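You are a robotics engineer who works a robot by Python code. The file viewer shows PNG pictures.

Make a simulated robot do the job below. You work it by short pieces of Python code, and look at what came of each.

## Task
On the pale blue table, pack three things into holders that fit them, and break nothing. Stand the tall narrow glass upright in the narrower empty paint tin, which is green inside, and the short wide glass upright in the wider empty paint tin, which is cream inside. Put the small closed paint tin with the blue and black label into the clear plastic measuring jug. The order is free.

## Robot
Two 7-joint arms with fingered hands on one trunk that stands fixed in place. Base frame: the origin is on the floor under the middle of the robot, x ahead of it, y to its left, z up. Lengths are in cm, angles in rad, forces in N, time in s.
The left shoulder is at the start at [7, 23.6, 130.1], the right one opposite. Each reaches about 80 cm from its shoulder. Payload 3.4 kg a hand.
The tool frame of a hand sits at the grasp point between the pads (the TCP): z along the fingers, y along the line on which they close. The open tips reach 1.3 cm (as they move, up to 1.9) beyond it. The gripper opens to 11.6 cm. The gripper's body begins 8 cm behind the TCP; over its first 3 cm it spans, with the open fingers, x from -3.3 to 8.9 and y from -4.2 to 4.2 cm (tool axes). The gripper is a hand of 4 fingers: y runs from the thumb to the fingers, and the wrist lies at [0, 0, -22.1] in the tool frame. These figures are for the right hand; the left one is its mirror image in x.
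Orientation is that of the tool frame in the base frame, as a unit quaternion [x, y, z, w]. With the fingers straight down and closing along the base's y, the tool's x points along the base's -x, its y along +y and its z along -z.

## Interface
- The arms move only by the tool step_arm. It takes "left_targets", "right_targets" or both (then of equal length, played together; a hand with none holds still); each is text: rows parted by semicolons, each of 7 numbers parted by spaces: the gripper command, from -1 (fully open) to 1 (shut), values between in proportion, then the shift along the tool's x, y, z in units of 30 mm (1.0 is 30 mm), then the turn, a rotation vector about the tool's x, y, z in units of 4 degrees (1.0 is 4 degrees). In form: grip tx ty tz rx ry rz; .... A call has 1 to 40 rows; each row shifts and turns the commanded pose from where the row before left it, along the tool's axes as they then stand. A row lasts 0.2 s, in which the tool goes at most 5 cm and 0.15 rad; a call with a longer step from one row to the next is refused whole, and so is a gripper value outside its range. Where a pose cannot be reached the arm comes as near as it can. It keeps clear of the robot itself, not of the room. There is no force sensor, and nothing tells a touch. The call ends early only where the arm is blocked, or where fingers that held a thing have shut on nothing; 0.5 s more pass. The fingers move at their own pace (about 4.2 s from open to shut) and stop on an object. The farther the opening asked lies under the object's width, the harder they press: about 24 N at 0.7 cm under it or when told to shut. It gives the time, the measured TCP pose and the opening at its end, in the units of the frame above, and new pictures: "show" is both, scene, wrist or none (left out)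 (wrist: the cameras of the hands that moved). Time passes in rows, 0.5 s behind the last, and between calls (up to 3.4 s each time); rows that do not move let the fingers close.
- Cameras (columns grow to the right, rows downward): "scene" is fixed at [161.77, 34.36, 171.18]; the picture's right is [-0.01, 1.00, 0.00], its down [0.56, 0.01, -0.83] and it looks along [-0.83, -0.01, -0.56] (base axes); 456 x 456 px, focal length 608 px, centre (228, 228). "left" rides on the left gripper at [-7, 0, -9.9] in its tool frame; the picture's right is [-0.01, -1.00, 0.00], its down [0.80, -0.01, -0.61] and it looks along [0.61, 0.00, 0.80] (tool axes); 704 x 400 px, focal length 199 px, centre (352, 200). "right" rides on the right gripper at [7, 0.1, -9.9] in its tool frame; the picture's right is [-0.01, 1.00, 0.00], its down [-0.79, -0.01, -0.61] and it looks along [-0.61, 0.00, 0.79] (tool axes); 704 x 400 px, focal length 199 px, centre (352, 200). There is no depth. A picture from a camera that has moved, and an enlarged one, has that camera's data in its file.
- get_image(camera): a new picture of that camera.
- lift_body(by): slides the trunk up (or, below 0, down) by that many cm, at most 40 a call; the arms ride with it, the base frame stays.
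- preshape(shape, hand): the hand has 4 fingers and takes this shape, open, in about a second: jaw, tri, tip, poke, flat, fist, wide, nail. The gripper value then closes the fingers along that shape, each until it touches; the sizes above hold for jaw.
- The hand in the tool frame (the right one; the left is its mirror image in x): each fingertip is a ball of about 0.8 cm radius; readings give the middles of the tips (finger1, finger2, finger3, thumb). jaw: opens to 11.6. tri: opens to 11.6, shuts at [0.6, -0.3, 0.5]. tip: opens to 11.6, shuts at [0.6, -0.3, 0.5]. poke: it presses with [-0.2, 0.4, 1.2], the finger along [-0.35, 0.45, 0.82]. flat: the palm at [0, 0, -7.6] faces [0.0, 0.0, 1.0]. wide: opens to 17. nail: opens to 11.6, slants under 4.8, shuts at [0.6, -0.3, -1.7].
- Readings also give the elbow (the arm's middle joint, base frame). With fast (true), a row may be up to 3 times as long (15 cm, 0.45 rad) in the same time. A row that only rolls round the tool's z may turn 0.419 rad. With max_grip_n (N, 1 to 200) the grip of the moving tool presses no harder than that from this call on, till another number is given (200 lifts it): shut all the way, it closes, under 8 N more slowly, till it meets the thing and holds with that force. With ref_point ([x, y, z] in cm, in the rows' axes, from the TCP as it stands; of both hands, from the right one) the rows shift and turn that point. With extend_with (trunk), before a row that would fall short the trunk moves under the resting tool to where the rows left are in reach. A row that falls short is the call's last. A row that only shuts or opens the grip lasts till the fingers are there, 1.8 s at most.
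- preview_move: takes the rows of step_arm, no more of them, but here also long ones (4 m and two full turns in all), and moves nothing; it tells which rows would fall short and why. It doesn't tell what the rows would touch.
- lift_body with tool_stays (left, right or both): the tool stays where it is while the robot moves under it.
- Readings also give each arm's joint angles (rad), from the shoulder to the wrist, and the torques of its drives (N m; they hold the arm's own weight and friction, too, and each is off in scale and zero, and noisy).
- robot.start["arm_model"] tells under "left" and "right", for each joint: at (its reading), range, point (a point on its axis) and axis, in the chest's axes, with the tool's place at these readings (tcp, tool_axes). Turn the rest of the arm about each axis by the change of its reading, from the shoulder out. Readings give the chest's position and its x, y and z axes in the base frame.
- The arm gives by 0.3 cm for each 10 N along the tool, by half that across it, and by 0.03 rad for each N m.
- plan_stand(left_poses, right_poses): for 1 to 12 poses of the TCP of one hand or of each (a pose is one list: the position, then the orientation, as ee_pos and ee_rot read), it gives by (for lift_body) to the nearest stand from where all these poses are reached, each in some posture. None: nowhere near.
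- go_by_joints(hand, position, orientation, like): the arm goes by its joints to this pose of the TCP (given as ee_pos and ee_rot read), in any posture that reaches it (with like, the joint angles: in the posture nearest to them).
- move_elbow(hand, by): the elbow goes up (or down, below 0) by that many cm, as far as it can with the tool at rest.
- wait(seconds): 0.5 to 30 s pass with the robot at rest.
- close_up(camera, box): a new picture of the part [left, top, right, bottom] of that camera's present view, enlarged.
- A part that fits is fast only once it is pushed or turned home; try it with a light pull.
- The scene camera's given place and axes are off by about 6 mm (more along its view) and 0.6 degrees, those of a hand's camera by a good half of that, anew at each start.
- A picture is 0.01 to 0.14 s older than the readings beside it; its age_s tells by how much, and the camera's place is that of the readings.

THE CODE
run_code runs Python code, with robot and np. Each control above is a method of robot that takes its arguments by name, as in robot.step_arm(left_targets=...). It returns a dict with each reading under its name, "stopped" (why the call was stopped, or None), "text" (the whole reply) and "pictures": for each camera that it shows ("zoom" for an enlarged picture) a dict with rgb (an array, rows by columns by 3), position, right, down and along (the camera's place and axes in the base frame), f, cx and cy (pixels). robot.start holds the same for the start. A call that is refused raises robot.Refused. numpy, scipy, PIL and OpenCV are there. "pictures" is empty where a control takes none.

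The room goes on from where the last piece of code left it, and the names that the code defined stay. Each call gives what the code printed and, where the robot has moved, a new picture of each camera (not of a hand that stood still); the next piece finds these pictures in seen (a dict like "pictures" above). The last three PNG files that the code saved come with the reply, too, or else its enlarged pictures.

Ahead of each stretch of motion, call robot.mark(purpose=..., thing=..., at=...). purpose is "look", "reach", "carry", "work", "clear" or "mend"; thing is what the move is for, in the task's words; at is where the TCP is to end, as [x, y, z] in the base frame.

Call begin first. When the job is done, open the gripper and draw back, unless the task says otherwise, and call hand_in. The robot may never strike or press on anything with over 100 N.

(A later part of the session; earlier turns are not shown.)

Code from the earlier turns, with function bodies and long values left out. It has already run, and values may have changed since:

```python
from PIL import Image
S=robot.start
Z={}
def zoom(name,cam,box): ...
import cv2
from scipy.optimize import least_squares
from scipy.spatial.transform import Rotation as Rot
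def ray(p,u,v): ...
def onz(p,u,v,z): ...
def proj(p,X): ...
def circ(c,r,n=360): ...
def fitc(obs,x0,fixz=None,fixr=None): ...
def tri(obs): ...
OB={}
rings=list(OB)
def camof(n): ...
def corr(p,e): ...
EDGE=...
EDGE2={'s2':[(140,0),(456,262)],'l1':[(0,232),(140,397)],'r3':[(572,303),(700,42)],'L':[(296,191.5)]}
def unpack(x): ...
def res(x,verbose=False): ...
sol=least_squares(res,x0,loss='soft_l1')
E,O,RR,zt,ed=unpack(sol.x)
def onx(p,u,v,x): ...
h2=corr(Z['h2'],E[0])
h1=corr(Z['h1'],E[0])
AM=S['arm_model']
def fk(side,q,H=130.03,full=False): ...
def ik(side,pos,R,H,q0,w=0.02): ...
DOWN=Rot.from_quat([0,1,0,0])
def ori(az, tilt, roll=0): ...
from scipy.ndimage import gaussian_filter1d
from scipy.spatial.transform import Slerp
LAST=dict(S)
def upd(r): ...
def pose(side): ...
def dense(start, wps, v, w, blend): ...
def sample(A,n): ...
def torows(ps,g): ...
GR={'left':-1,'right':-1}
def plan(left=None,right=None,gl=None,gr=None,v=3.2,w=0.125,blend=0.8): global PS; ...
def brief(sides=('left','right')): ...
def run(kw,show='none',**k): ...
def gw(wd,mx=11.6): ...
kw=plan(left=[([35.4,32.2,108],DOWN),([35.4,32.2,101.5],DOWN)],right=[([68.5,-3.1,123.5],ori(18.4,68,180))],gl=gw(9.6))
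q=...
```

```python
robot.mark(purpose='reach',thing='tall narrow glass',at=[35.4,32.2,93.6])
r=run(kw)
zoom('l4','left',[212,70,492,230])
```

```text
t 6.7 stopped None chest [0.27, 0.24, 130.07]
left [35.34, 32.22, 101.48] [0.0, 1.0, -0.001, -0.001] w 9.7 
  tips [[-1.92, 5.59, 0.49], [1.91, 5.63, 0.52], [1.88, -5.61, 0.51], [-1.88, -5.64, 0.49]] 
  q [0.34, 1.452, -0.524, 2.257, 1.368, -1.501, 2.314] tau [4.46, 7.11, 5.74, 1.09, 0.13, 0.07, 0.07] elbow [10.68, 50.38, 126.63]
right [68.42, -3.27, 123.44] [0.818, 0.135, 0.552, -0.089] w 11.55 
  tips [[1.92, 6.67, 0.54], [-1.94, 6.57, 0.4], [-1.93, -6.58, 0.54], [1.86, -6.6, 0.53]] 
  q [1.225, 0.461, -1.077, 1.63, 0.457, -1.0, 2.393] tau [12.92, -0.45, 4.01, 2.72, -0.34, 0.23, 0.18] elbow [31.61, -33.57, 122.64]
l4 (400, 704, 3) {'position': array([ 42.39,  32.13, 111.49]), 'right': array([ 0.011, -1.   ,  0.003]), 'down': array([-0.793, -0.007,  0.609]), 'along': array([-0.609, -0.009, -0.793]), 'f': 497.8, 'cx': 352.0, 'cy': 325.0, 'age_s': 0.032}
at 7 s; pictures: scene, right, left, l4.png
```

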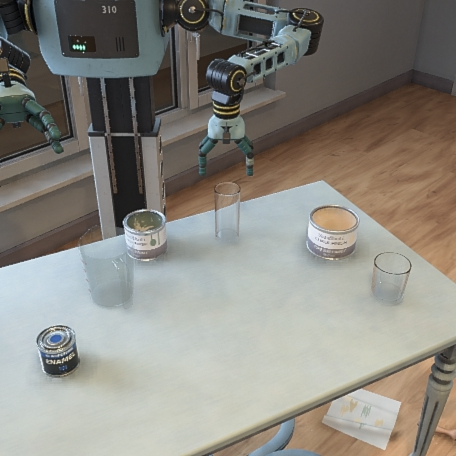

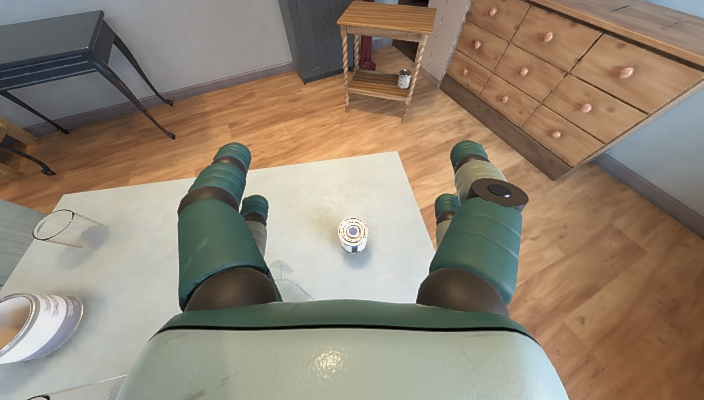

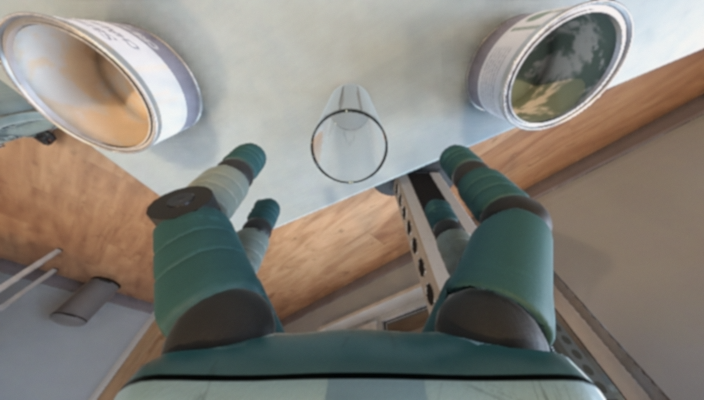

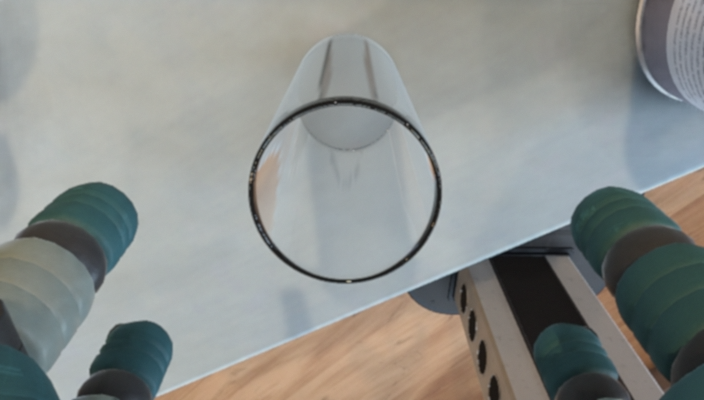

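```python
def zoom(name,cam,box):
    r=robot.close_up(camera=cam,box=box)
    p=r['pictures']['zoom']; Z[name]=p
    Image.fromarray(p['rgb']).save(name+'.png');return p
Z['L2']=seen['left'];Z['R2']=seen['right']
zoom('l5','left',[430,0,676,140]);zoom('l6','left',[0,5,264,155]);zoom('r8','right',[294,202,411,268])
```

```text
at 7 s; pictures: l5.png, l6.png, r8.png
```

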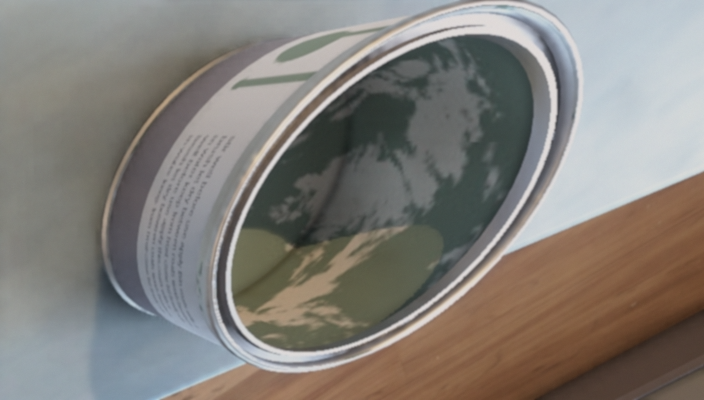

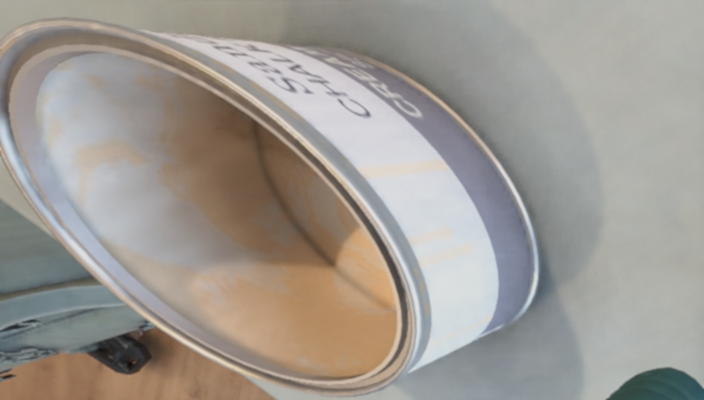

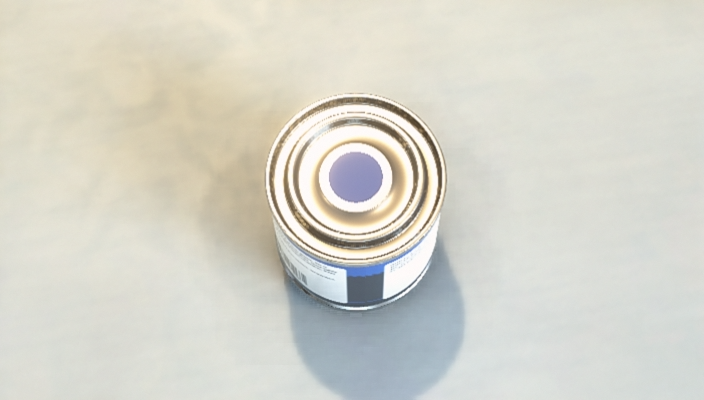

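```python
zoom('r9','right',[12,195,129,261]);zoom('s9','scene',[182,112,274,204]);zoom('s10','scene',[0,85,76,161])
ST2=dict(LAST)
```

```text
at 7 s; pictures: r9.png, s9.png, s10.png
```

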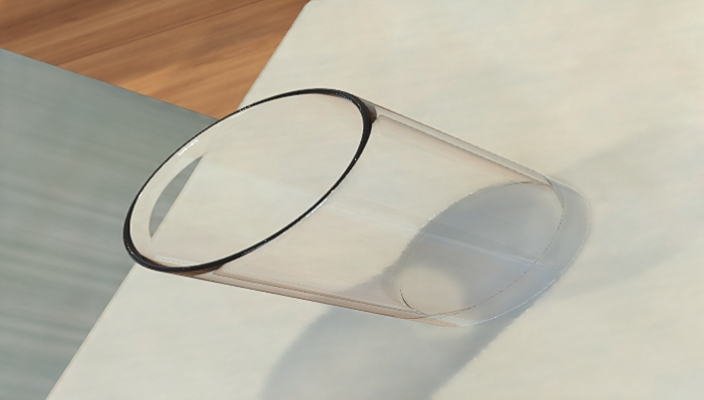

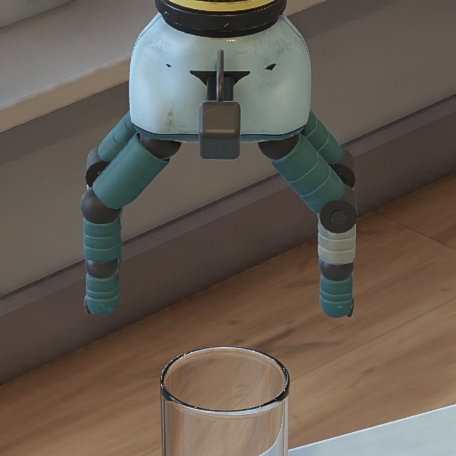

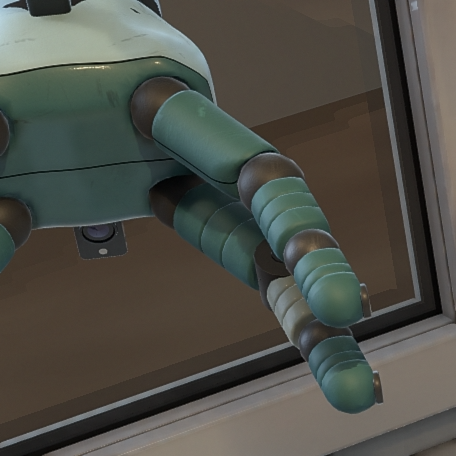

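```python
OB['tall_top']['l4']=[(247,192),(345,96),(443,193),(346,284),(277,125),(415,127),(278,258),(413,259)]
OB['tall_bot']['l4']=[(347,33),(315,46),(380,46)]
OB['g_in']['l5']=[(232,275),(300,351),(534,100),(465,35),(320,112),(450,262)]
OB['g_out']['l5']=[(583,85),(300,373),(510,250),(400,340)]
OB['g_bot']['l5']=[(101,240),(150,118),(220,58)]
OB['c_in']['l6']=[(37,105),(95,52),(398,320),(335,379),(260,122),(170,298)]
OB['c_out']['l6']=[(65,17),(335,397),(100,283),(200,355)]
OB['c_bot']['l6']=[(540,265),(490,150),(410,77)]
OB['en_top']['r8']=[(264,180),(356,92),(448,178),(356,265),(291,118),(421,118)]
OB['en_bot']['r8']=[(358,312),(320,301),(400,298)]
OB['short_top']['r9']=[(122,238),(322,87),(372,125),(180,273),(215,122),(290,228)]
OB['short_bot']['r9']=[(591,218),(540,292),(480,322)]
EDGE['l5']=[(165,398),(702,173)];EDGE['l4']=[(160,398),(570,224),(700,165)]
EDGE2['r9']=[(310,2),(47,398)];EDGE2['s2']=[(140,0),(456,272)]
def tipsw(st,side): return Rot.from_quat(st[side+'_ee_rot']).apply(st[side+'_fingertips'])+st[side+'_ee_pos']
for n,st,side in(('h1',S,'right'),('h2',S,'left'),('s9',ST2,'left'),('s10',ST2,'right'),('l4',ST2,'left'),('f1',S,'right'),('f2',S,'right')):
    T=tipsw(st,side);print(n,proj(Z[n],T).round().tolist(),(0.8*Z[n]['f']/((T-Z[n]['position'])@Z[n]['along'])).round(1))
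def corr(p,e):
    B=np.array([p['right'],p['down'],p['along']]).T
    R=Rot.from_rotvec(B@e[3:]).as_matrix();q=dict(p)
    q['position']=p['position']+B@e[:3]
    for k in('right','down','along'):q[k]=R@p[k]
    return q
def tipn(st,side,y):
    sx=1 if side=='right' else -1
    return Rot.from_quat(st[side+'_ee_rot']).apply([[1.9*sx,y,.5],[-1.9*sx,y,.5],[-1.9*sx,-y,.5],[1.9*sx,-y,.5]])+st[side+'_ee_pos']
# centres of the tip balls in the scene camera
KP=[('h1',tipn(S,'right',6.6)[1],(354,416)),('h1',tipn(S,'right',6.6)[2],(86,414)),('h2',tipn(S,'left',6.6)[0],(345,391)),('h2',tipn(S,'left',6.6)[3],(97,389)),
    ('s9',tipn(ST2,'left',5.61)[0],(336.5,301)),('s9',tipn(ST2,'left',5.61)[3],(102,299.5)),('s10',tipn(ST2,'right',6.6)[3],(335,299)),('s10',tipn(ST2,'right',6.6)[2],(349,387))]
# outline points of the tip balls in the hand cameras
TL=tipn(ST2,'left',5.61);TR=tipn(S,'right',6.6)
SP=[('l4',TL[0],[(100,182),(127,194),(138,220)]),('l4',TL[3],[(607,186),(581,198),(570,222)]),('l4',TL[1],[(142,321),(165,330),(173,350)]),('l4',TL[2],[(563,323),(541,333),(533,352)]),
    ('f1',TR[3],[(262,62),(302,78),(322,115)]),('f1',TR[2],[(336,252),(370,265),(384,295)]),('f2',TR[0],[(376,54),(335,71),(315,110)]),('f2',TR[1],[(305,248),(272,262),(259,295)])]
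def res(x,verbose=False):
    E,O,RR,zt,ed=unpack(x);out=[]
    C={n:corr(Z[n],E[camof(n)]) for n in Z}
    for r in rings:
        o=r.split('_')[0];z=zt+0.1 if r.endswith('bot') else O[o][2]
        if r.endswith('_in'): z-=ed[4]
        for n,pts in OB[r].items():
            e=[np.hypot(*(onz(C[n],u,v,z)[:2]-O[o][:2]))-RR[r] for u,v in pts]
            if verbose and np.abs(e).max()>.15: print(r,n,np.round(e,2))
            out+=[a/(0.15 if r.endswith('_in') else 0.08) for a in e]
    for EE,(a,d) in ((EDGE,ed[:2]),(EDGE2,ed[2:4])):
        for n,pts in EE.items():
            e=[onz(C[n],u,v,zt)[:2]@[np.cos(a),np.sin(a)]-d for u,v in pts]
            if verbose and np.abs(e).max()>.2: print('edge',n,np.round(e,2))
            out+=[a_/0.25 for a_ in e]
    for n,X,uv in KP:
        e=(proj(C[n],X)[0]-uv)*np.linalg.norm(X-C[n]['position'])/C[n]['f'];out+=list(e/0.06)
        if verbose:print('kp',n,e)
    for n,X,uvs in SP:
        e=[]
        for uv in uvs:
            o,d=ray(C[n],*uv);e.append(np.linalg.norm(np.cross(X-o,d))-ed[5])
        out+=[a/0.04 for a in e]
        if verbose:print('sp',n,np.round(e,2))
    sg=np.array([[.6]*3+[.008]*3,[.25]*3+[.006]*3,[.25]*3+[.006]*3])
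    return np.r_[out,(E/sg).ravel()]
def camof(n): return {'s':0,'h':0,'r':1,'f':1,'l':2}[n[0].lower()]
x0=np.r_[np.zeros(18),sol.x[18:],0.1,0.8]
def bundle(x0,verbose=True):
    global sol,E,O,RR,zt,ed
    sol=least_squares(res,x0,loss='soft_l1')
    E,O,RR,zt,ed=unpack(sol.x);res(sol.x,verbose)
    print(E);print(O);print({k:round(float(v),2) for k,v in RR.items()});print(zt,ed)
bundle(x0)
def intool(p,st,side):
    R=Rot.from_quat(st[side+'_ee_rot']).inv();q=dict(p);q['position']=R.apply(p['position']-st[side+'_ee_pos'])
    for k in('right','down','along'):q[k]=R.apply(p[k])
    return q
a=intool(corr(Z['h1'],E[0]),S,'right');b=intool(corr(Z['s10'],E[0]),ST2,'right')
print('box corners',tri([(a,(162,245)),(b,(127,255))]),tri([(a,(196,245)),(b,(77,260))]))
```

```text
h1 [[363.0, 407.0], [347.0, 436.0], [78.0, 437.0], [97.0, 406.0]] [16.1 16.5 16.5 16. ]
h2 [[339.0, 410.0], [332.0, 383.0], [91.0, 381.0], [91.0, 409.0]] [15.  14.7 14.7 15. ]
s9 [[333.0, 329.0], [333.0, 290.0], [100.0, 288.0], [96.0, 326.0]] [16.9 16.6 16.6 16.9]
s10 [[-167.0, 403.0], [-134.0, 490.0], [339.0, 429.0], [325.0, 340.0]] [28.9 28.  27.2 28. ]
l4 [[100.0, 222.0], [140.0, 349.0], [546.0, 351.0], [588.0, 228.0]] [34.9 28.9 28.8 34.6]
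f1 [[1128.0, 123.0], [1050.0, 318.0], [345.0, 315.0], [272.0, 131.0]] [51.8 43.2 42.6 51.4]
f2 [[401.0, 123.0], [323.0, 318.0], [-382.0, 315.0], [-455.0, 131.0]] [51.8 43.2 42.6 51.4]
g_in r2 [ 0.09  0.2   0.15 -0.01 -0.02 -0.01 -0.09 -0.03]
g_in l3 [ 0.15 -0.01  0.06 -0.1  -0.04 -0.1 ]
g_in s5 [ 0.18 -0.13  0.11 -0.29  0.08 -0.26]
g_in l5 [-0.07  0.1  -0.02  0.16  0.   -0.41]
g_out r2 [-0.02  0.02  0.02 -0.24 -0.03 -0.17]
g_out s5 [ 0.05  0.11  0.09  0.01 -0.28]
c_in l1 [ 0.14  0.14  0.17  0.06 -0.05 -0.06]
c_in s7 [ 0.09 -0.15  0.12 -0.22]
c_in r4 [-0.14  0.09 -0.24 -0.02]
c_in l6 [-0.12  0.1   0.02  0.17 -0.02 -0.65]
tall_top s3 [ 0.01  0.18 -0.02  0.08]
en_top r8 [-0.13 -0.03  0.19  0.04 -0.15  0.09]
jug_top s8 [ 0.05 -0.06 -0.16  0.11 -0.11]
c_bot s7 [ 0.05  0.17 -0.03 -0.04]
g_bot s5 [ 0.1  -0.17  0.05]
en_bot r7 [-0.01 -0.22  0.06]
edge r2 [-0.13 -0.21]
edge L [0.26]
edge l4 [-0.28 -0.03  0.29]
edge s2 [ 0.19 -1.91]
edge L [-0.39]
kp h1 [ 0.049 -0.064]
kp h1 [-0.013 -0.082]
kp h2 [-0.112 -0.029]
kp h2 [-0.069 -0.035]
kp s9 [0.062 0.11 ]
kp s9 [-0.018  0.06 ]
kp s10 [0.048 0.06 ]
kp s10 [0.063 0.071]
sp l4 [-0.03  0.   -0.02]
sp l4 [-0.01  0.02 -0.  ]
sp l4 [-0.01  0.   -0.03]
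sp l4 [ 0.01 -0.02 -0.05]
sp f1 [-0.09 -0.03  0.02]
sp f1 [ 0.   -0.    0.01]
sp f2 [-0.02  0.05  0.08]
sp f2 [0.05 0.06 0.04]
[[ 0.164  0.573 -0.729 -0.005 -0.002 -0.003]
 [ 0.288  0.163 -0.155 -0.014 -0.006 -0.002]
 [-0.251 -0.045  0.57  -0.001 -0.     0.001]]
{'g': array([40.107, 12.437, 89.11 ]), 'c': array([37.993, 58.654, 89.127]), 'tall': array([35.264, 32.476, 95.489]), 'short': array([56.728, 69.006, 89.773]), 'en': array([78.804,  0.125, 87.612]), 'jug': array([57.502,  6.907, 95.142])}
{'g_in': 4.27, 'g_out': 5.09, 'c_in': 5.22, 'c_out': 6.08, 'tall_top': 3.21, 'short_top': 4.02, 'en_top': 3.72, 'jug_top': 5.92, 'c_bot': 6.03, 'g_bot': 5.08, 'tall_bot': 2.97, 'short_bot': 3.47, 'en_bot': 3.7, 'jug_bot': 4.88}
80.56925163712766 [ 0.486 32.373  2.062 51.141  0.317  0.821]
box corners (array([-5.1 , -0.68, -9.13]), [np.float64(0.0), np.float64(0.0)]) (array([-5.01,  0.83, -9.1 ]), [np.float64(0.02), np.float64(0.02)])
at 7 s; pictures: none, as the robot has not moved
```

```python
robot.mark(purpose='reach',thing='tall narrow glass',at=[35.28,32.42,93.2])
kw=plan(left=[([35.28,32.42,93.2],DOWN)],gl=lambda t:gw(9.6-1.8*t),v=2.2)
kw['left_targets']+='; 1 0 0 0 0 0 0'
r=run(kw,max_grip_n=12)
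print(r['text'][:400])
zoom('s11','scene',[172,132,284,244]);zoom('l7','left',[212,110,492,270])
```

```text
t 10.3 stopped None chest [0.29, 0.27, 130.06]
left [35.34, 32.45, 93.1] [-0.001, 1.0, 0.003, 0.002] w 4.54 
  tips [[-1.93, 3.2, 0.56], [1.87, 3.27, 0.54], [1.85, -3.15, 0.43], [-1.9, -2.94, 0.38]] 
  q [0.23, 1.33, -0.646, 2.145, 1.136, -1.372, 2.297] tau [5.41, 6.54, 5.87, 2.14, 0.03, 0.0, 0.05] elbow [11.03, 49.89, 122.86]
time_s: 10.3
left_ee_pos: [35.34, 32.45, 93.1]
left_ee_rot: [-0.001, 1.0, 0.003, 0.002]
left_width: 4.54
left_shape: jaw
left_fingertips: [[-1.93, 3.2, 0.56], [1.87, 3.27, 0.54], [1.85, -3.15, 0.43], [-1.9, -2.94, 0.38]]
left_joint angles: [0.23, 1.33, -0.646, 2.145, 1.136, -1.372, 2.297]
left_joint torques: [5.41, 6.54, 5.87, 2.14, 0.03, 0.0, 0.05]
left_elbow: [11.03, 49.89, 122.86]
right_ee_pos:
at 10 s; pictures: scene, left, s11.png, l7.png
```

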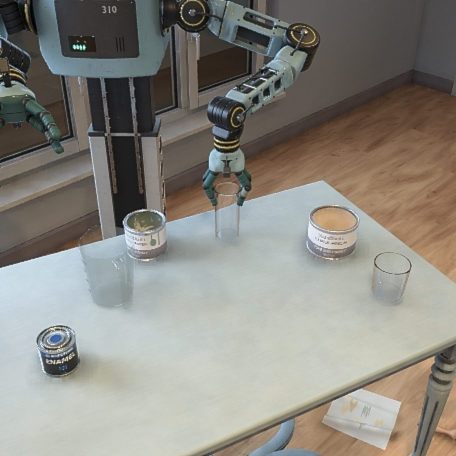

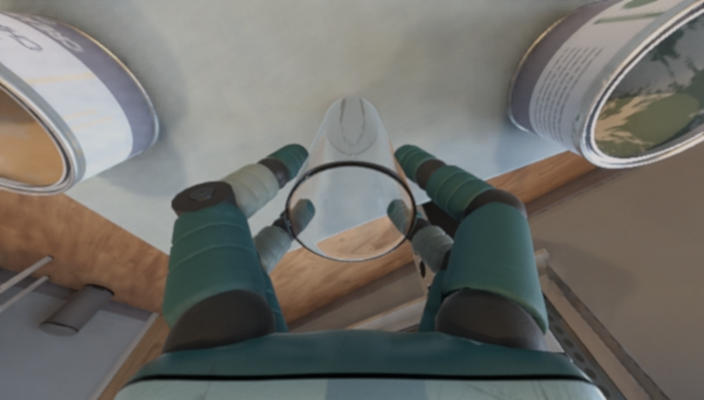

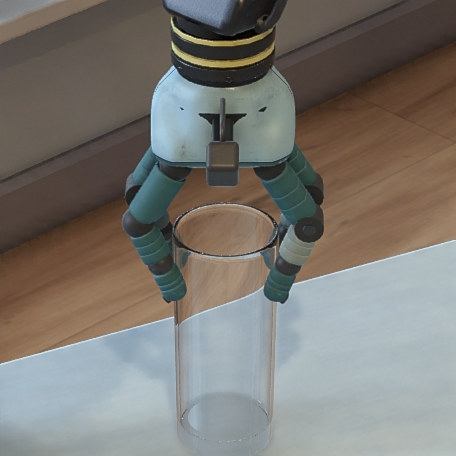

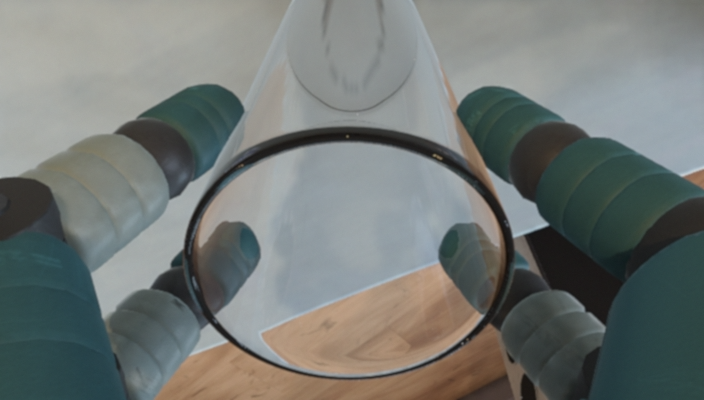

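```python
G1=dict(LAST)
robot.mark(purpose='carry',thing='tall narrow glass',at=[40.2,12.4,93.4])
kw=plan(left=[([35.3,32.4,97],DOWN,2.2),([36.6,27,104.6],DOWN),([40.2,12.4,104.0],DOWN)])
r=run(kw)
zoom('s12','scene',[75,125,215,265]);zoom('l8','left',[212,50,492,210])
```

```text
t 13.4 stopped None chest [0.51, 0.02, 130.16]
left [40.01, 12.4, 104.31] [0.004, 1.0, 0.0, 0.002] w 4.55 
  tips [[-1.93, 3.2, 0.56], [1.87, 3.27, 0.54], [1.85, -3.15, 0.43], [-1.9, -2.94, 0.38]] 
  q [0.977, 0.679, -1.054, 2.063, 1.208, -1.868, 2.772] tau [9.47, 1.13, 6.76, 2.47, -0.01, 0.08, 0.01] elbow [26.76, 39.17, 118.48]
at 13 s; pictures: scene, left, s12.png, l8.png
```

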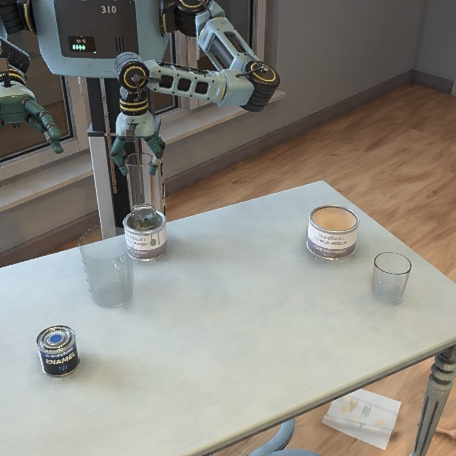

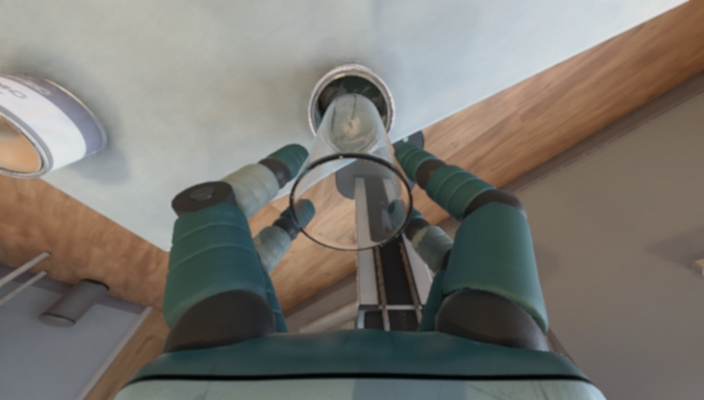

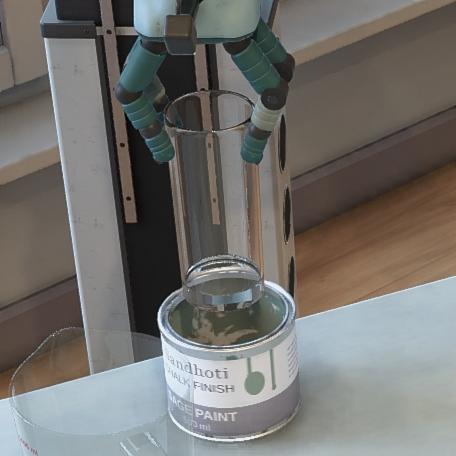

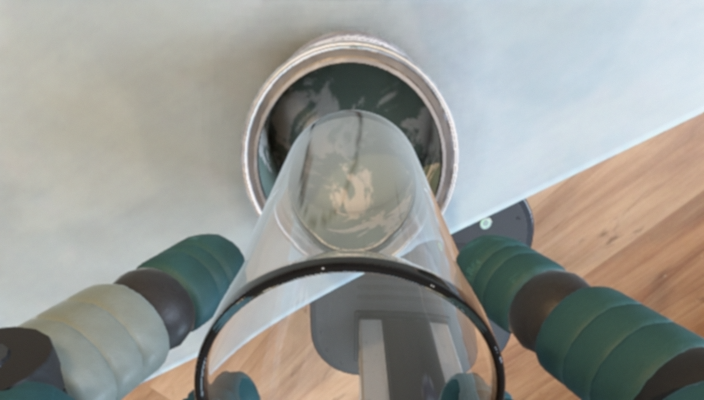

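```python
G2=dict(LAST)
zoom('l9','left',[212,110,492,270])
def darkring(p,c,r,n=72,span=0.5,tmask=None,R=None):
    # darkest point across a predicted ring
    g=cv2.GaussianBlur(p['rgb'].astype(np.float32).mean(2),(0,0),1.0);pts=[]
    from scipy.ndimage import map_coordinates
    for t in np.linspace(0,2*np.pi,n,endpoint=False):
        rr=np.linspace(r-span,r+span,61);X=np.c_[c[0]+rr*np.cos(t),c[1]+rr*np.sin(t),np.full(61,c[2])]
        uv=proj(p,X)
        if uv.min()<0 or uv[:,0].max()>g.shape[1]-1 or uv[:,1].max()>g.shape[0]-1:continue
        val=map_coordinates(g,[uv[:,1]-.5,uv[:,0]-.5],order=1);i=val.argmin()
        if 3<i<57 and min(val[:i].max(),val[i:].max())-val[i]>20:pts.append(uv[i])
    return pts
def fitring(obs,x0,fixr=None,fixz=None):
    def f(x):
        return np.array([np.hypot(*(onz(p,u,v,fixz if fixz is not None else x[2])[:2]-x[:2]))-(fixr or x[3]) for p,pts in obs for u,v in pts])
    s=least_squares(f,x0,loss='soft_l1',f_scale=.05);return s.x.round(2),np.median(np.abs(s.fun)).round(3),len(s.fun)
p=corr(Z['l4'],E[2]);print('standing',fitring([(p,darkring(p,O['tall'],3.1))],[*O['tall'],3.1],fixz=O['tall'][2]))
for n,st in(('l7',G1),('l9',G2)):
    p=intool(corr(Z[n],E[2]),st,'left');c=[0,0,-2.2]
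    for it in range(2):
        o=fitring([(p,darkring(p,c,3.1))],[*c,3.1],fixr=3.11);c=o[0][:3]
    print(n,o)
p=corr(Z['l8'],E[2])
print('tin',fitring([(p,[(241,165),(461,160),(258,213),(447,208),(270,80),(435,85)])],[40,12,89,5],fixz=89.11))
print('glass bottom',fitring([(p,[(357,109),(318,121),(395,122)]),(corr(Z['s12'],E[0]),[(224,310),(195,305),(255,302)])],[40,12,91,3],fixr=2.97))
zoom('s13','scene',[108,180,184,256])
```

```text
standing (array([35.3 , 32.48, 95.54,  3.09]), np.float64(0.016), 72)
l7 (array([ 0.08,  0.18, -2.4 ,  3.1 ]), np.float64(0.026), 69)
l9 (array([ 0.06,  0.12, -1.57,  3.1 ]), np.float64(0.019), 61)
tin (array([40.13, 12.45, 89.  ,  5.1 ]), np.float64(0.037), 6)
glass bottom (array([40.11, 12.4 , 91.24,  3.  ]), np.float64(0.049), 6)
at 13 s; pictures: l9.png, s13.png
```

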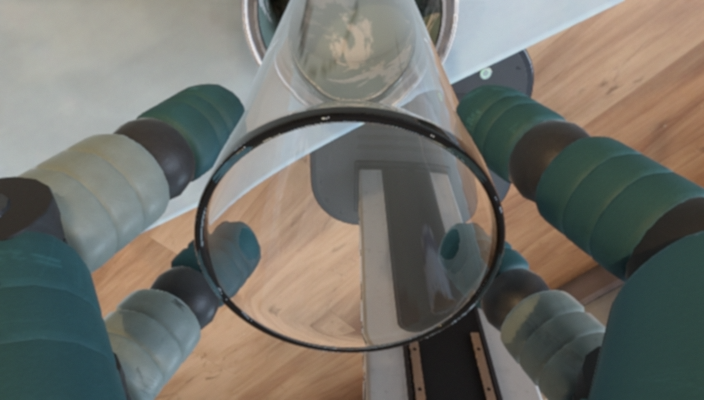

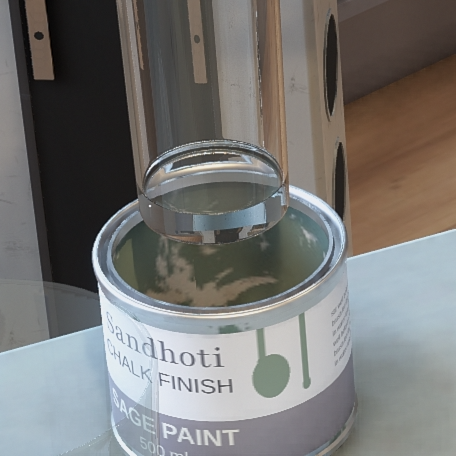

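```python
robot.mark(purpose='carry',thing='tall narrow glass',at=[40.1,12.4,94.05])
kw=plan(left=[([40.1,12.4,95.3],DOWN,2.2),([40.1,12.4,94.05],DOWN,0.5)])
pv=robot.preview_move(**kw)['text'];print(pv)
if pv.startswith('every'):
    r=run(kw,max_grip_n=16)
    zoom('s14','scene',[90,160,202,272]);zoom('l10','left',[212,90,492,250])
    p=corr(Z['l10'],E[2]);c=[40.1,12.45,95.7]
    for it in range(2):
        o=fitring([(p,darkring(p,c,3.1))],[*c,3.1],fixr=3.11);c=o[0][:3]
    print(o)
```

```text
every row is in reach
left fingertips at the last pose, as now bent (base frame): [[42.0, 15.6, 93.4], [38.2, 15.7, 93.4], [38.2, 9.3, 93.5], [42.0, 9.5, 93.5]]
t 15.9 stopped None chest [0.3, -0.03, 130.06]
left [40.35, 12.2, 94.34] [-0.001, 1.0, 0.0, 0.0] w 4.56 
  tips [[-1.93, 3.12, 0.5], [1.87, 3.27, 0.54], [1.87, -3.01, 0.45], [-1.9, -2.94, 0.38]] 
  q [0.82, 0.67, -1.171, 1.939, 1.002, -1.665, 2.695] tau [6.84, 1.09, 3.5, 1.54, 0.09, -0.05, 0.05] elbow [24.5, 38.3, 115.23]
(array([40.19, 12.37, 95.99,  3.1 ]), np.float64(0.014), 50)
at 16 s; pictures: scene, left, s14.png, l10.png
```

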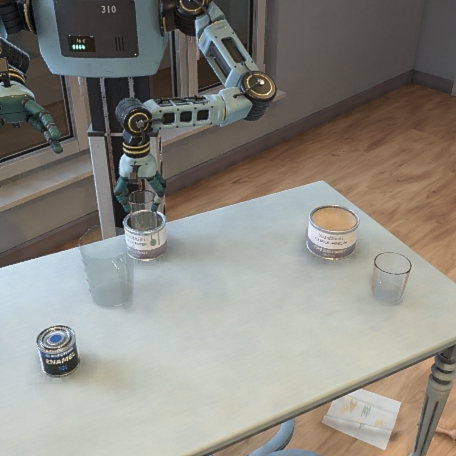

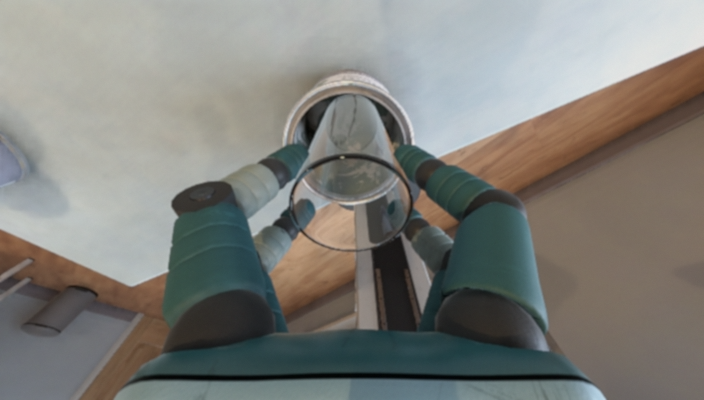

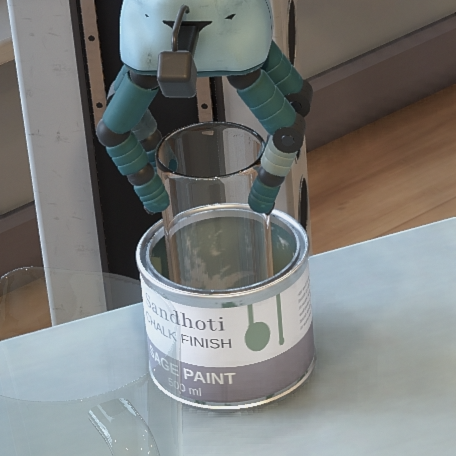

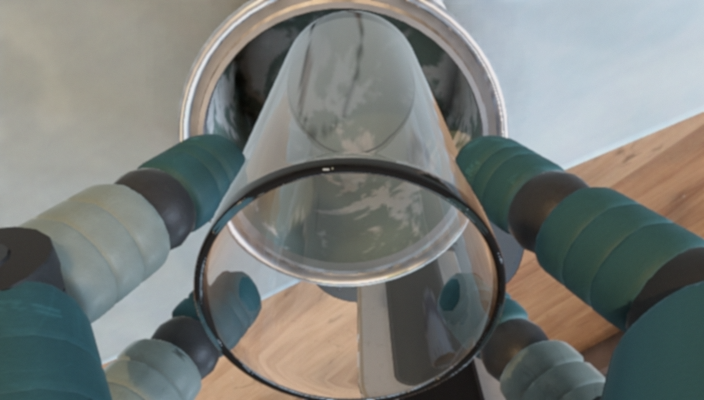

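```python
robot.mark(purpose='clear',thing='tall narrow glass',at=[40.3,12.3,100])
r=run({'left_targets':'%.3f 0 0 0.04 0 0 0; %.3f 0 0 0 0 0 0'%(gw(7.6),gw(7.6))})
RS=ori(42.3,37)
pre=np.array([56.73,69.0,87.3])-7.5*RS.apply([0,0,1])
kw=plan(left=[([40.3,12.3,101],DOWN,2.5),(pre+[0,0,18],RS,4.0)],gl=lambda t:gw(min(11.6,7.6+8*t)))
pv=robot.preview_move(**kw)['text'];print(pv,len(PS['left']))
if pv.startswith('every') and LAST['left_width']>6.8:
    robot.mark(purpose='reach',thing='short wide glass',at=[56.5,68.8,87.7])
    r=run(kw)
zoom('s15','scene',[90,160,202,272])
```

```text
t 17.0 stopped None chest [0.35, -0.0, 130.05]
left [40.18, 12.32, 93.79] [-0.001, 1.0, -0.001, -0.001] w 7.62 
  tips [[-1.88, 4.67, 0.48], [1.89, 4.53, 0.43], [1.94, -4.59, 0.48], [-1.78, -4.66, 0.42]] 
  q [0.812, 0.672, -1.176, 1.936, 0.993, -1.653, 2.693] tau [8.89, 0.89, 5.51, 2.68, 0.06, 0.0, 0.03] elbow [24.72, 38.56, 114.78]
every row is in reach
left fingertips at the last pose, as now bent (base frame): [[51.4, 70.7, 112.1], [49.2, 68.7, 109.8], [55.4, 61.9, 109.8], [57.5, 63.8, 112.1]] 22
t 21.6 stopped None chest [0.33, 0.19, 130.06]
left [53.27, 66.24, 111.2] [-0.343, 0.885, 0.114, 0.295] w 11.61 
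  tips [[-1.87, 6.58, 0.45], [1.87, 6.55, 0.48], [1.94, -6.74, 0.55], [-1.73, -6.56, 0.4]] 
  q [0.85, 1.396, -0.747, 1.316, 1.045, -1.122, 2.25] tau [7.39, 7.32, 6.64, 0.62, -0.28, 0.49, 0.1] elbow [13.65, 50.24, 127.35]
at 22 s; pictures: scene, left, s15.png
```

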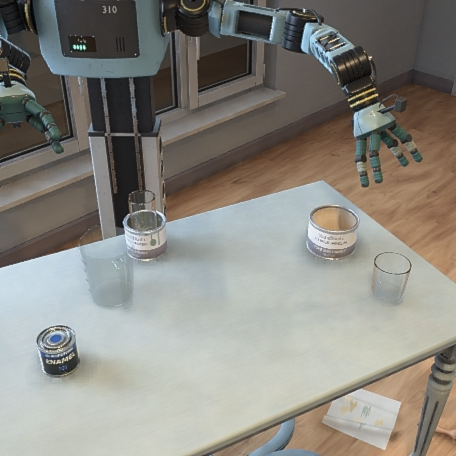

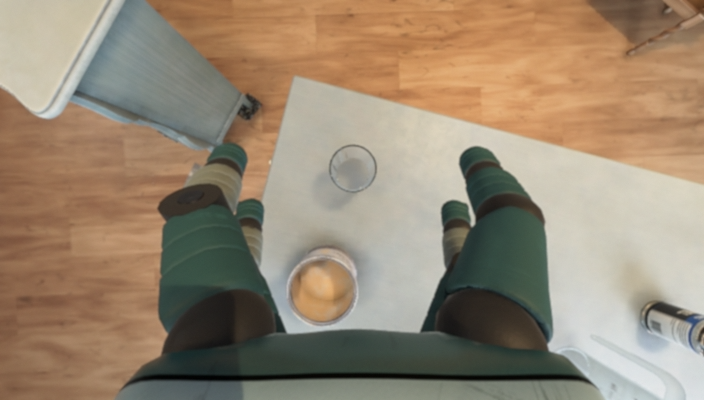

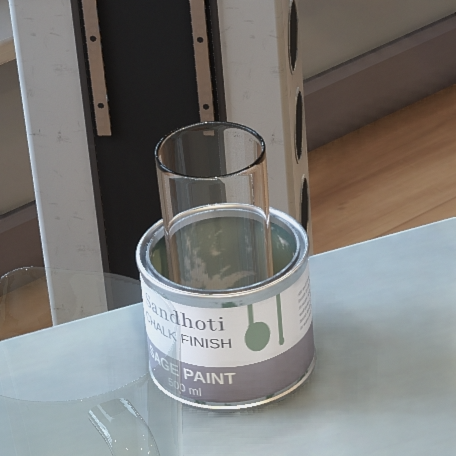

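```python
Z['L3']=seen['left']
zoom('l11','left',[294,135,411,201]);zoom('l12','left',[235,236,411,336])
p=corr(Z['l11'],E[2]);print('short',fitring([(p,darkring(p,O['short'],3.9))],[*O['short'],3.9],fixz=O['short'][2]))
robot.mark(purpose='reach',thing='short wide glass',at=[56.5,68.8,87.7])
r=upd(robot.lift_body(by=-18));brief()
zoom('l13','left',[212,110,492,270])
p2=corr(Z['l13'],E[2]);print('short',fitring([(p2,darkring(p2,O['short'],3.9))],[*O['short'],3.9],fixz=O['short'][2]))
ps=corr(Z['s6'],E[0])
print(fitring([(q,darkring(q,O['short'],3.9)) for q in(p,p2)],[*O['short'],3.9]),fitring([(q,darkring(q,O['short'],3.9)) for q in(p,p2,ps)],[*O['short'],3.9]))
```

```text
short (array([56.68, 69.19, 89.77,  3.84]), np.float64(0.007), 72)
t 24.4 stopped None chest [0.22, 0.16, 112.14]
left [53.16, 66.17, 93.29] [-0.342, 0.884, 0.114, 0.296] w 11.61 
  tips [[-1.87, 6.58, 0.45], [1.87, 6.55, 0.48], [1.94, -6.74, 0.55], [-1.73, -6.56, 0.4]] 
  q [0.911, 1.408, -0.826, 1.318, 1.059, -1.108, 2.258] tau [7.39, 7.15, 6.42, 0.43, -0.21, 0.5, 0.08] elbow [13.44, 50.41, 109.51]
right [68.42, -3.34, 105.65] [0.817, 0.135, 0.553, -0.09] w 11.55 
  tips [[1.92, 6.67, 0.54], [-1.94, 6.57, 0.4], [-1.93, -6.58, 0.54], [1.86, -6.6, 0.53]] 
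  q [1.23, 0.464, -1.082, 1.632, 0.461, -1.0, 2.396] tau [13.07, -1.66, 4.3, 2.31, -0.35, 0.28, 0.03] elbow [31.64, -33.56, 104.67]
short (array([56.76, 69.18, 89.77,  3.81]), np.float64(0.006), 46)
(array([56.7 , 69.18, 89.84,  3.81]), np.float64(0.029), 118) (array([56.7 , 69.15, 89.71,  3.84]), np.float64(0.046), 190)
at 24 s; pictures: scene, right, left, l11.png, l12.png, l13.png
```

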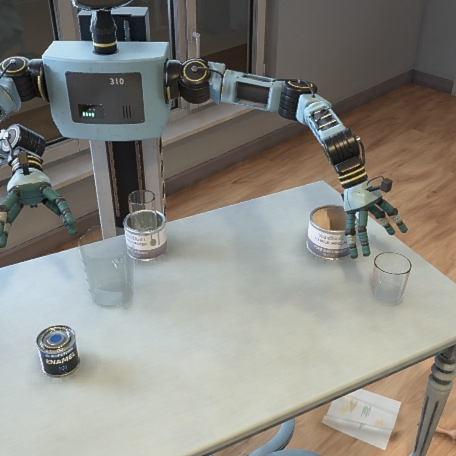

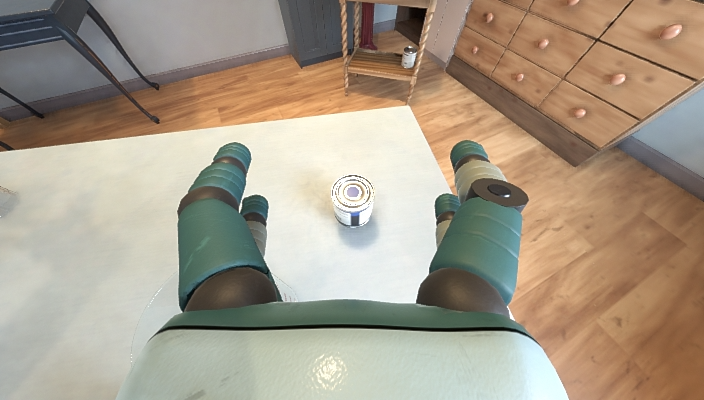

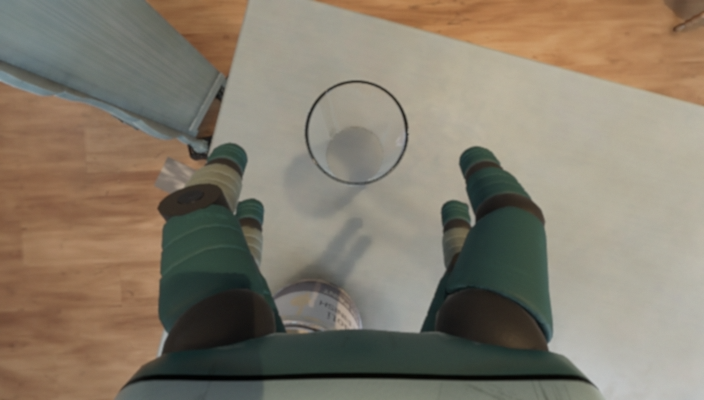

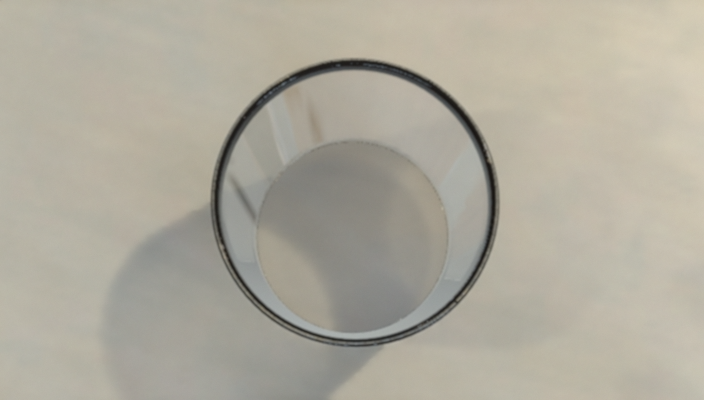

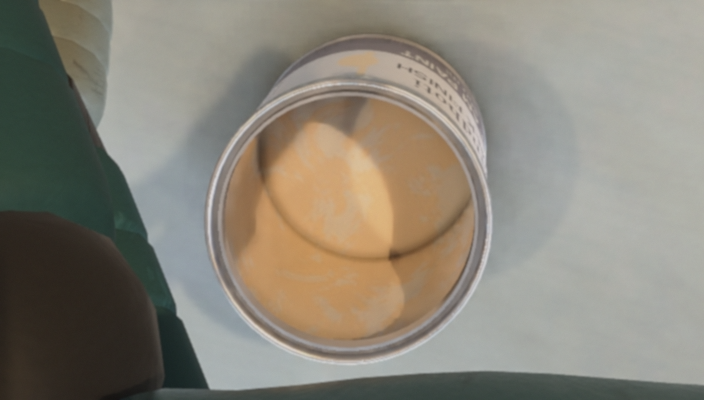

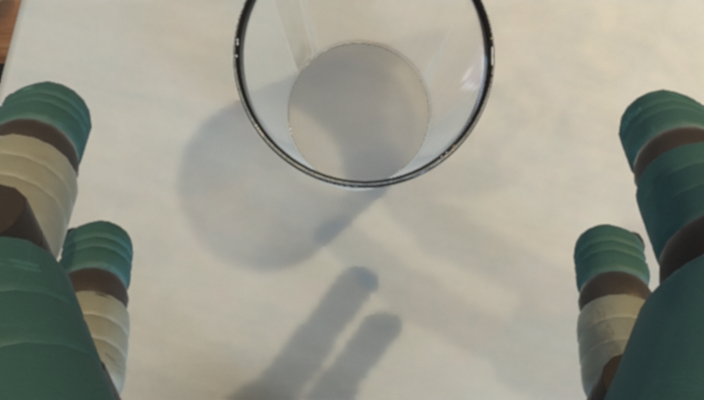

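```python
Z['R3']=seen['right'];zoom('r10','right',[294,167,411,233])
gs=np.array([56.72,69.18,86.9])-0.5*RS.apply([0,0,1])
kw=plan(left=[(gs,RS)],gl=lambda t:gw(11.6-2.0*t),v=2.0)
pv=robot.preview_move(**kw)['text'];print(pv)
if pv.startswith('every'):
    robot.mark(purpose='reach',thing='short wide glass',at=list(gs))
    kw['left_targets']+='; 1 0 0 0 0 0 0'
    r=run(kw,max_grip_n=20)
    zoom('s16','scene',[330,205,442,317]);zoom('l14','left',[212,110,492,270])
    p=corr(Z['l14'],E[2]);c=[56.72,69.18,89.75]
    for it in range(2):
        o=fitring([(p,darkring(p,c,3.83))],[*c,3.83],fixr=3.83);c=o[0][:3]
    print(o)
```

```text
every row is in reach
left fingertips at the last pose, as now bent (base frame): [[53.4, 75.1, 88.1], [51.2, 73.1, 85.8], [60.2, 63.3, 85.8], [62.2, 65.3, 88.1]]
t 28.0 stopped None chest [0.27, 0.16, 112.14]
left [56.46, 68.89, 87.27] [-0.343, 0.885, 0.114, 0.294] w 6.36 
  tips [[-1.93, 4.22, 0.51], [1.91, 4.01, 0.47], [1.9, -3.95, 0.46], [-1.83, -4.01, 0.36]] 
  q [0.948, 1.173, -0.833, 0.948, 0.993, -0.981, 2.094] tau [9.3, 6.87, 5.68, 1.1, -0.24, 0.56, 0.0] elbow [18.46, 48.06, 106.28]
(array([56.65, 69.15, 89.68,  3.83]), np.float64(0.012), 40)
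at 28 s; pictures: scene, left, r10.png, s16.png, l14.png
```

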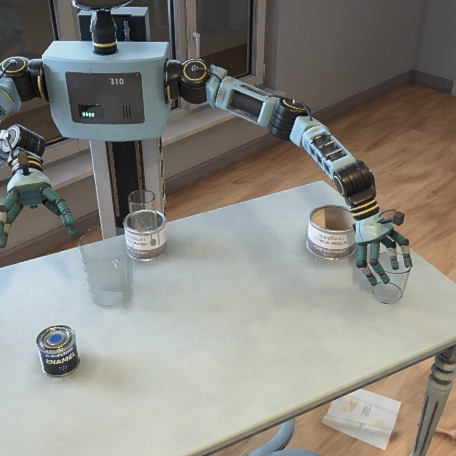

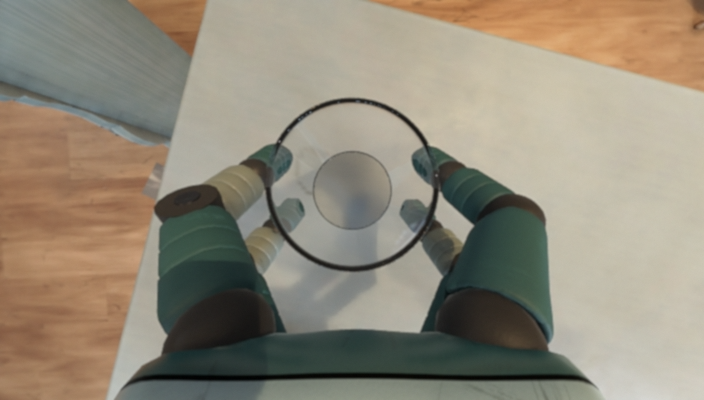

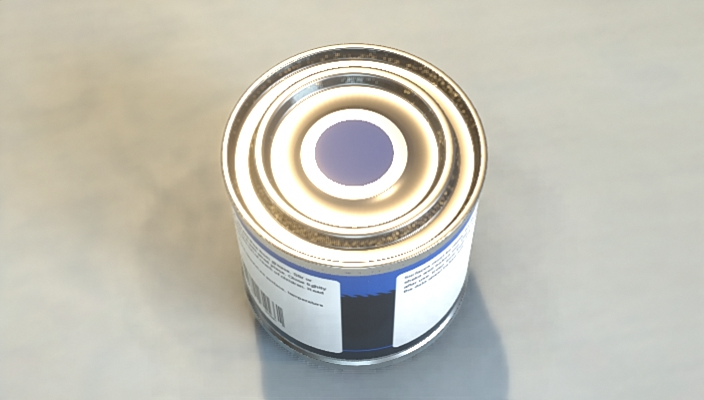

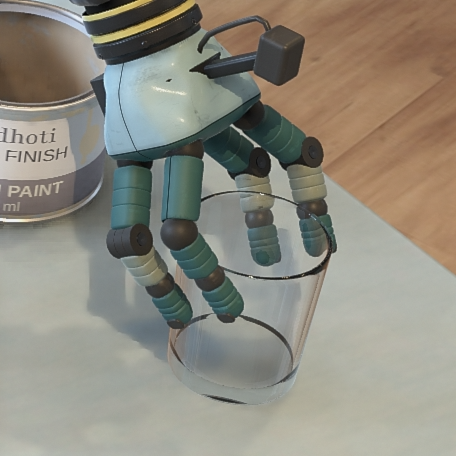

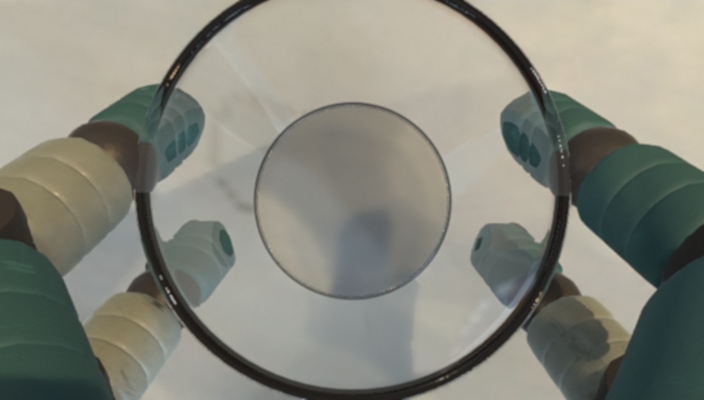

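```python
G3=dict(LAST)
RS2=ori(33,37)
g2=np.array([52.0,50.5,86.9])-0.5*RS2.apply([0,0,1])
kw=plan(left=[(gs+[-0.2,-0.8,2.2],RS,1.0),(g2+[0.2,0.8,2.2],RS2,2.8),(g2+[0,0,0.25],RS2,0.6)])
pv=robot.preview_move(**kw)['text'];print(pv)
def rimshort(c,box=[176,85,528,285],name='l15'):
    zoom(name,'left',box);p=corr(Z[name],E[2])
    for it in range(3):
        o=fitring([(p,darkring(p,c,3.83))],[*c,3.83],fixr=3.83);c=o[0][:3]
    print('rim',o,'rel TCP',c-LAST['left_ee_pos']);return c
if pv.startswith('every'):
    robot.mark(purpose='carry',thing='short wide glass',at=list(g2))
    r=run(kw)
    zoom('s17','scene',[250,195,362,307]);c=rimshort([52,50.5,89.75])
```

```text
every row is in reach
left fingertips at the last pose, as now bent (base frame): [[51.1, 55.0, 88.3], [48.6, 53.1, 86.0], [53.0, 46.4, 86.1], [55.4, 48.0, 88.3]]
t 31.5 stopped None chest [0.27, 0.17, 112.14]
left [51.8, 50.41, 87.42] [-0.27, 0.909, 0.093, 0.305] w 6.34 
  tips [[-1.93, 4.22, 0.51], [1.91, 4.01, 0.47], [1.93, -4.05, 0.45], [-1.83, -4.01, 0.36]] 
  q [0.693, 1.491, -0.864, 1.862, 0.874, -1.084, 2.695] tau [6.86, 7.81, 8.09, 0.29, -0.64, 0.46, 0.07] elbow [11.27, 50.62, 109.82]
rim (array([52.01, 50.75, 89.97,  3.83]), np.float64(0.019), 65) rel TCP [0.21 0.34 2.55]
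at 31 s; pictures: scene, left, s17.png, l15.png
```

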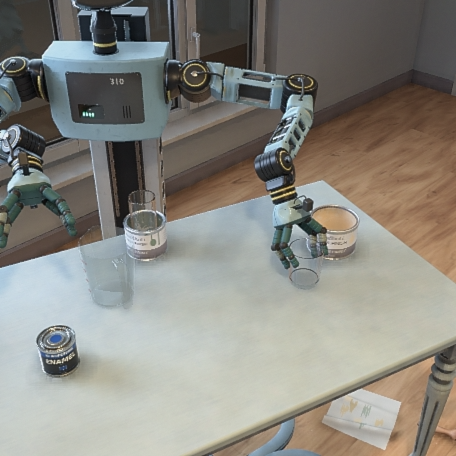

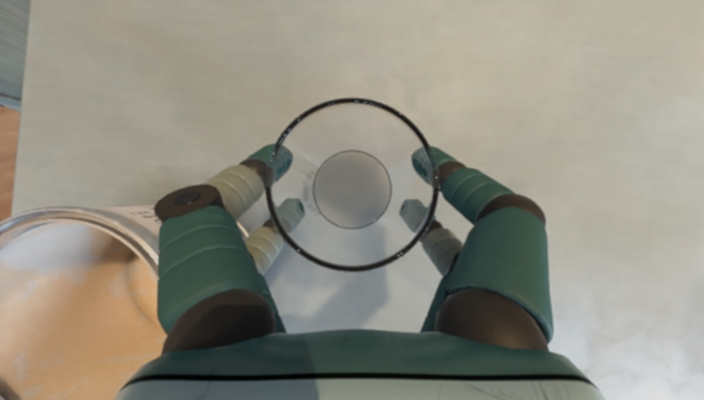

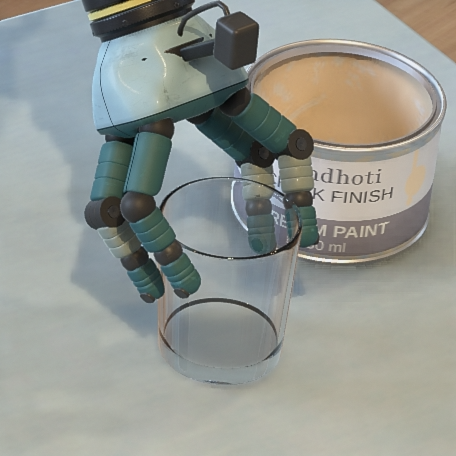

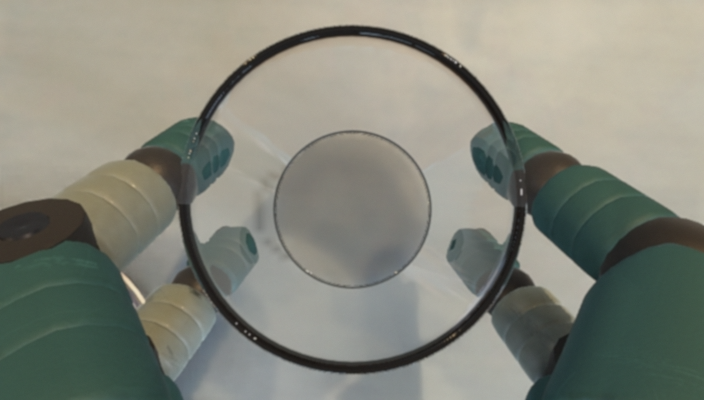

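```python
def rowb(side,g,d):
    t=pose(side)[1].inv().apply(d)/3;return '%.4f %.4f %.4f %.4f 0 0 0'%(g,*t)
RV=ori(33,0)
p0,R0=pose('left')
head=rowb('left',1,[0,0,-0.25])+'; 1 0 0 0 0 0 0; %.4f 0 0 0 0 0 0'%gw(9.3)
LAST['left_ee_pos']=list(p0+[0,0,-0.25])
kw=plan(left=[([52.0,50.72,89.3],RV)],gl=gw(9.3))
LAST['left_ee_pos']=list(p0)
kw['left_targets']=head+'; '+kw['left_targets']
pv=robot.preview_move(**kw)['text'];print(pv)
if pv.startswith('every'):
    robot.mark(purpose='reach',thing='short wide glass',at=[52.0,50.72,89.3])
    r=run(kw)
    zoom('s18','scene',[250,195,362,307]);c=rimshort([52,50.7,89.75],name='l16')
    ps=corr(Z['s18'],E[0]);print(fitring([(ps,darkring(ps,c,3.85))],[*c,3.85],fixz=89.7))
    print(tipsw(LAST,'left'))
```

```text
every row is in reach
left fingertips at the last pose, as now bent (base frame): [[51.4, 55.3, 88.9], [48.3, 53.1, 88.9], [52.6, 46.4, 88.9], [55.7, 48.4, 89.0]]
t 35.0 stopped None chest [0.31, 0.14, 112.03]
left [52.12, 50.78, 89.36] [-0.285, 0.959, -0.001, -0.001] w 9.39 
  tips [[-1.91, 5.53, 0.43], [1.95, 5.54, 0.46], [1.89, -5.39, 0.53], [-1.76, -5.43, 0.46]] 
  q [1.131, 1.045, -0.852, 1.096, 1.225, -1.756, 2.087] tau [10.42, 3.67, 5.13, 1.56, 0.0, 0.1, 0.07] elbow [22.02, 46.26, 107.24]
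rim (array([52.17, 50.89, 89.8 ,  3.83]), np.float64(0.034), 72) rel TCP [0.05 0.11 0.44]
(array([51.96, 50.66, 89.8 ,  3.86]), np.float64(0.033), 40)
[[50.699 56.454 88.918]
 [47.46  54.355 88.897]
 [53.48  45.231 88.842]
 [56.559 47.191 88.903]]
at 35 s; pictures: scene, left, s18.png, l16.png
```

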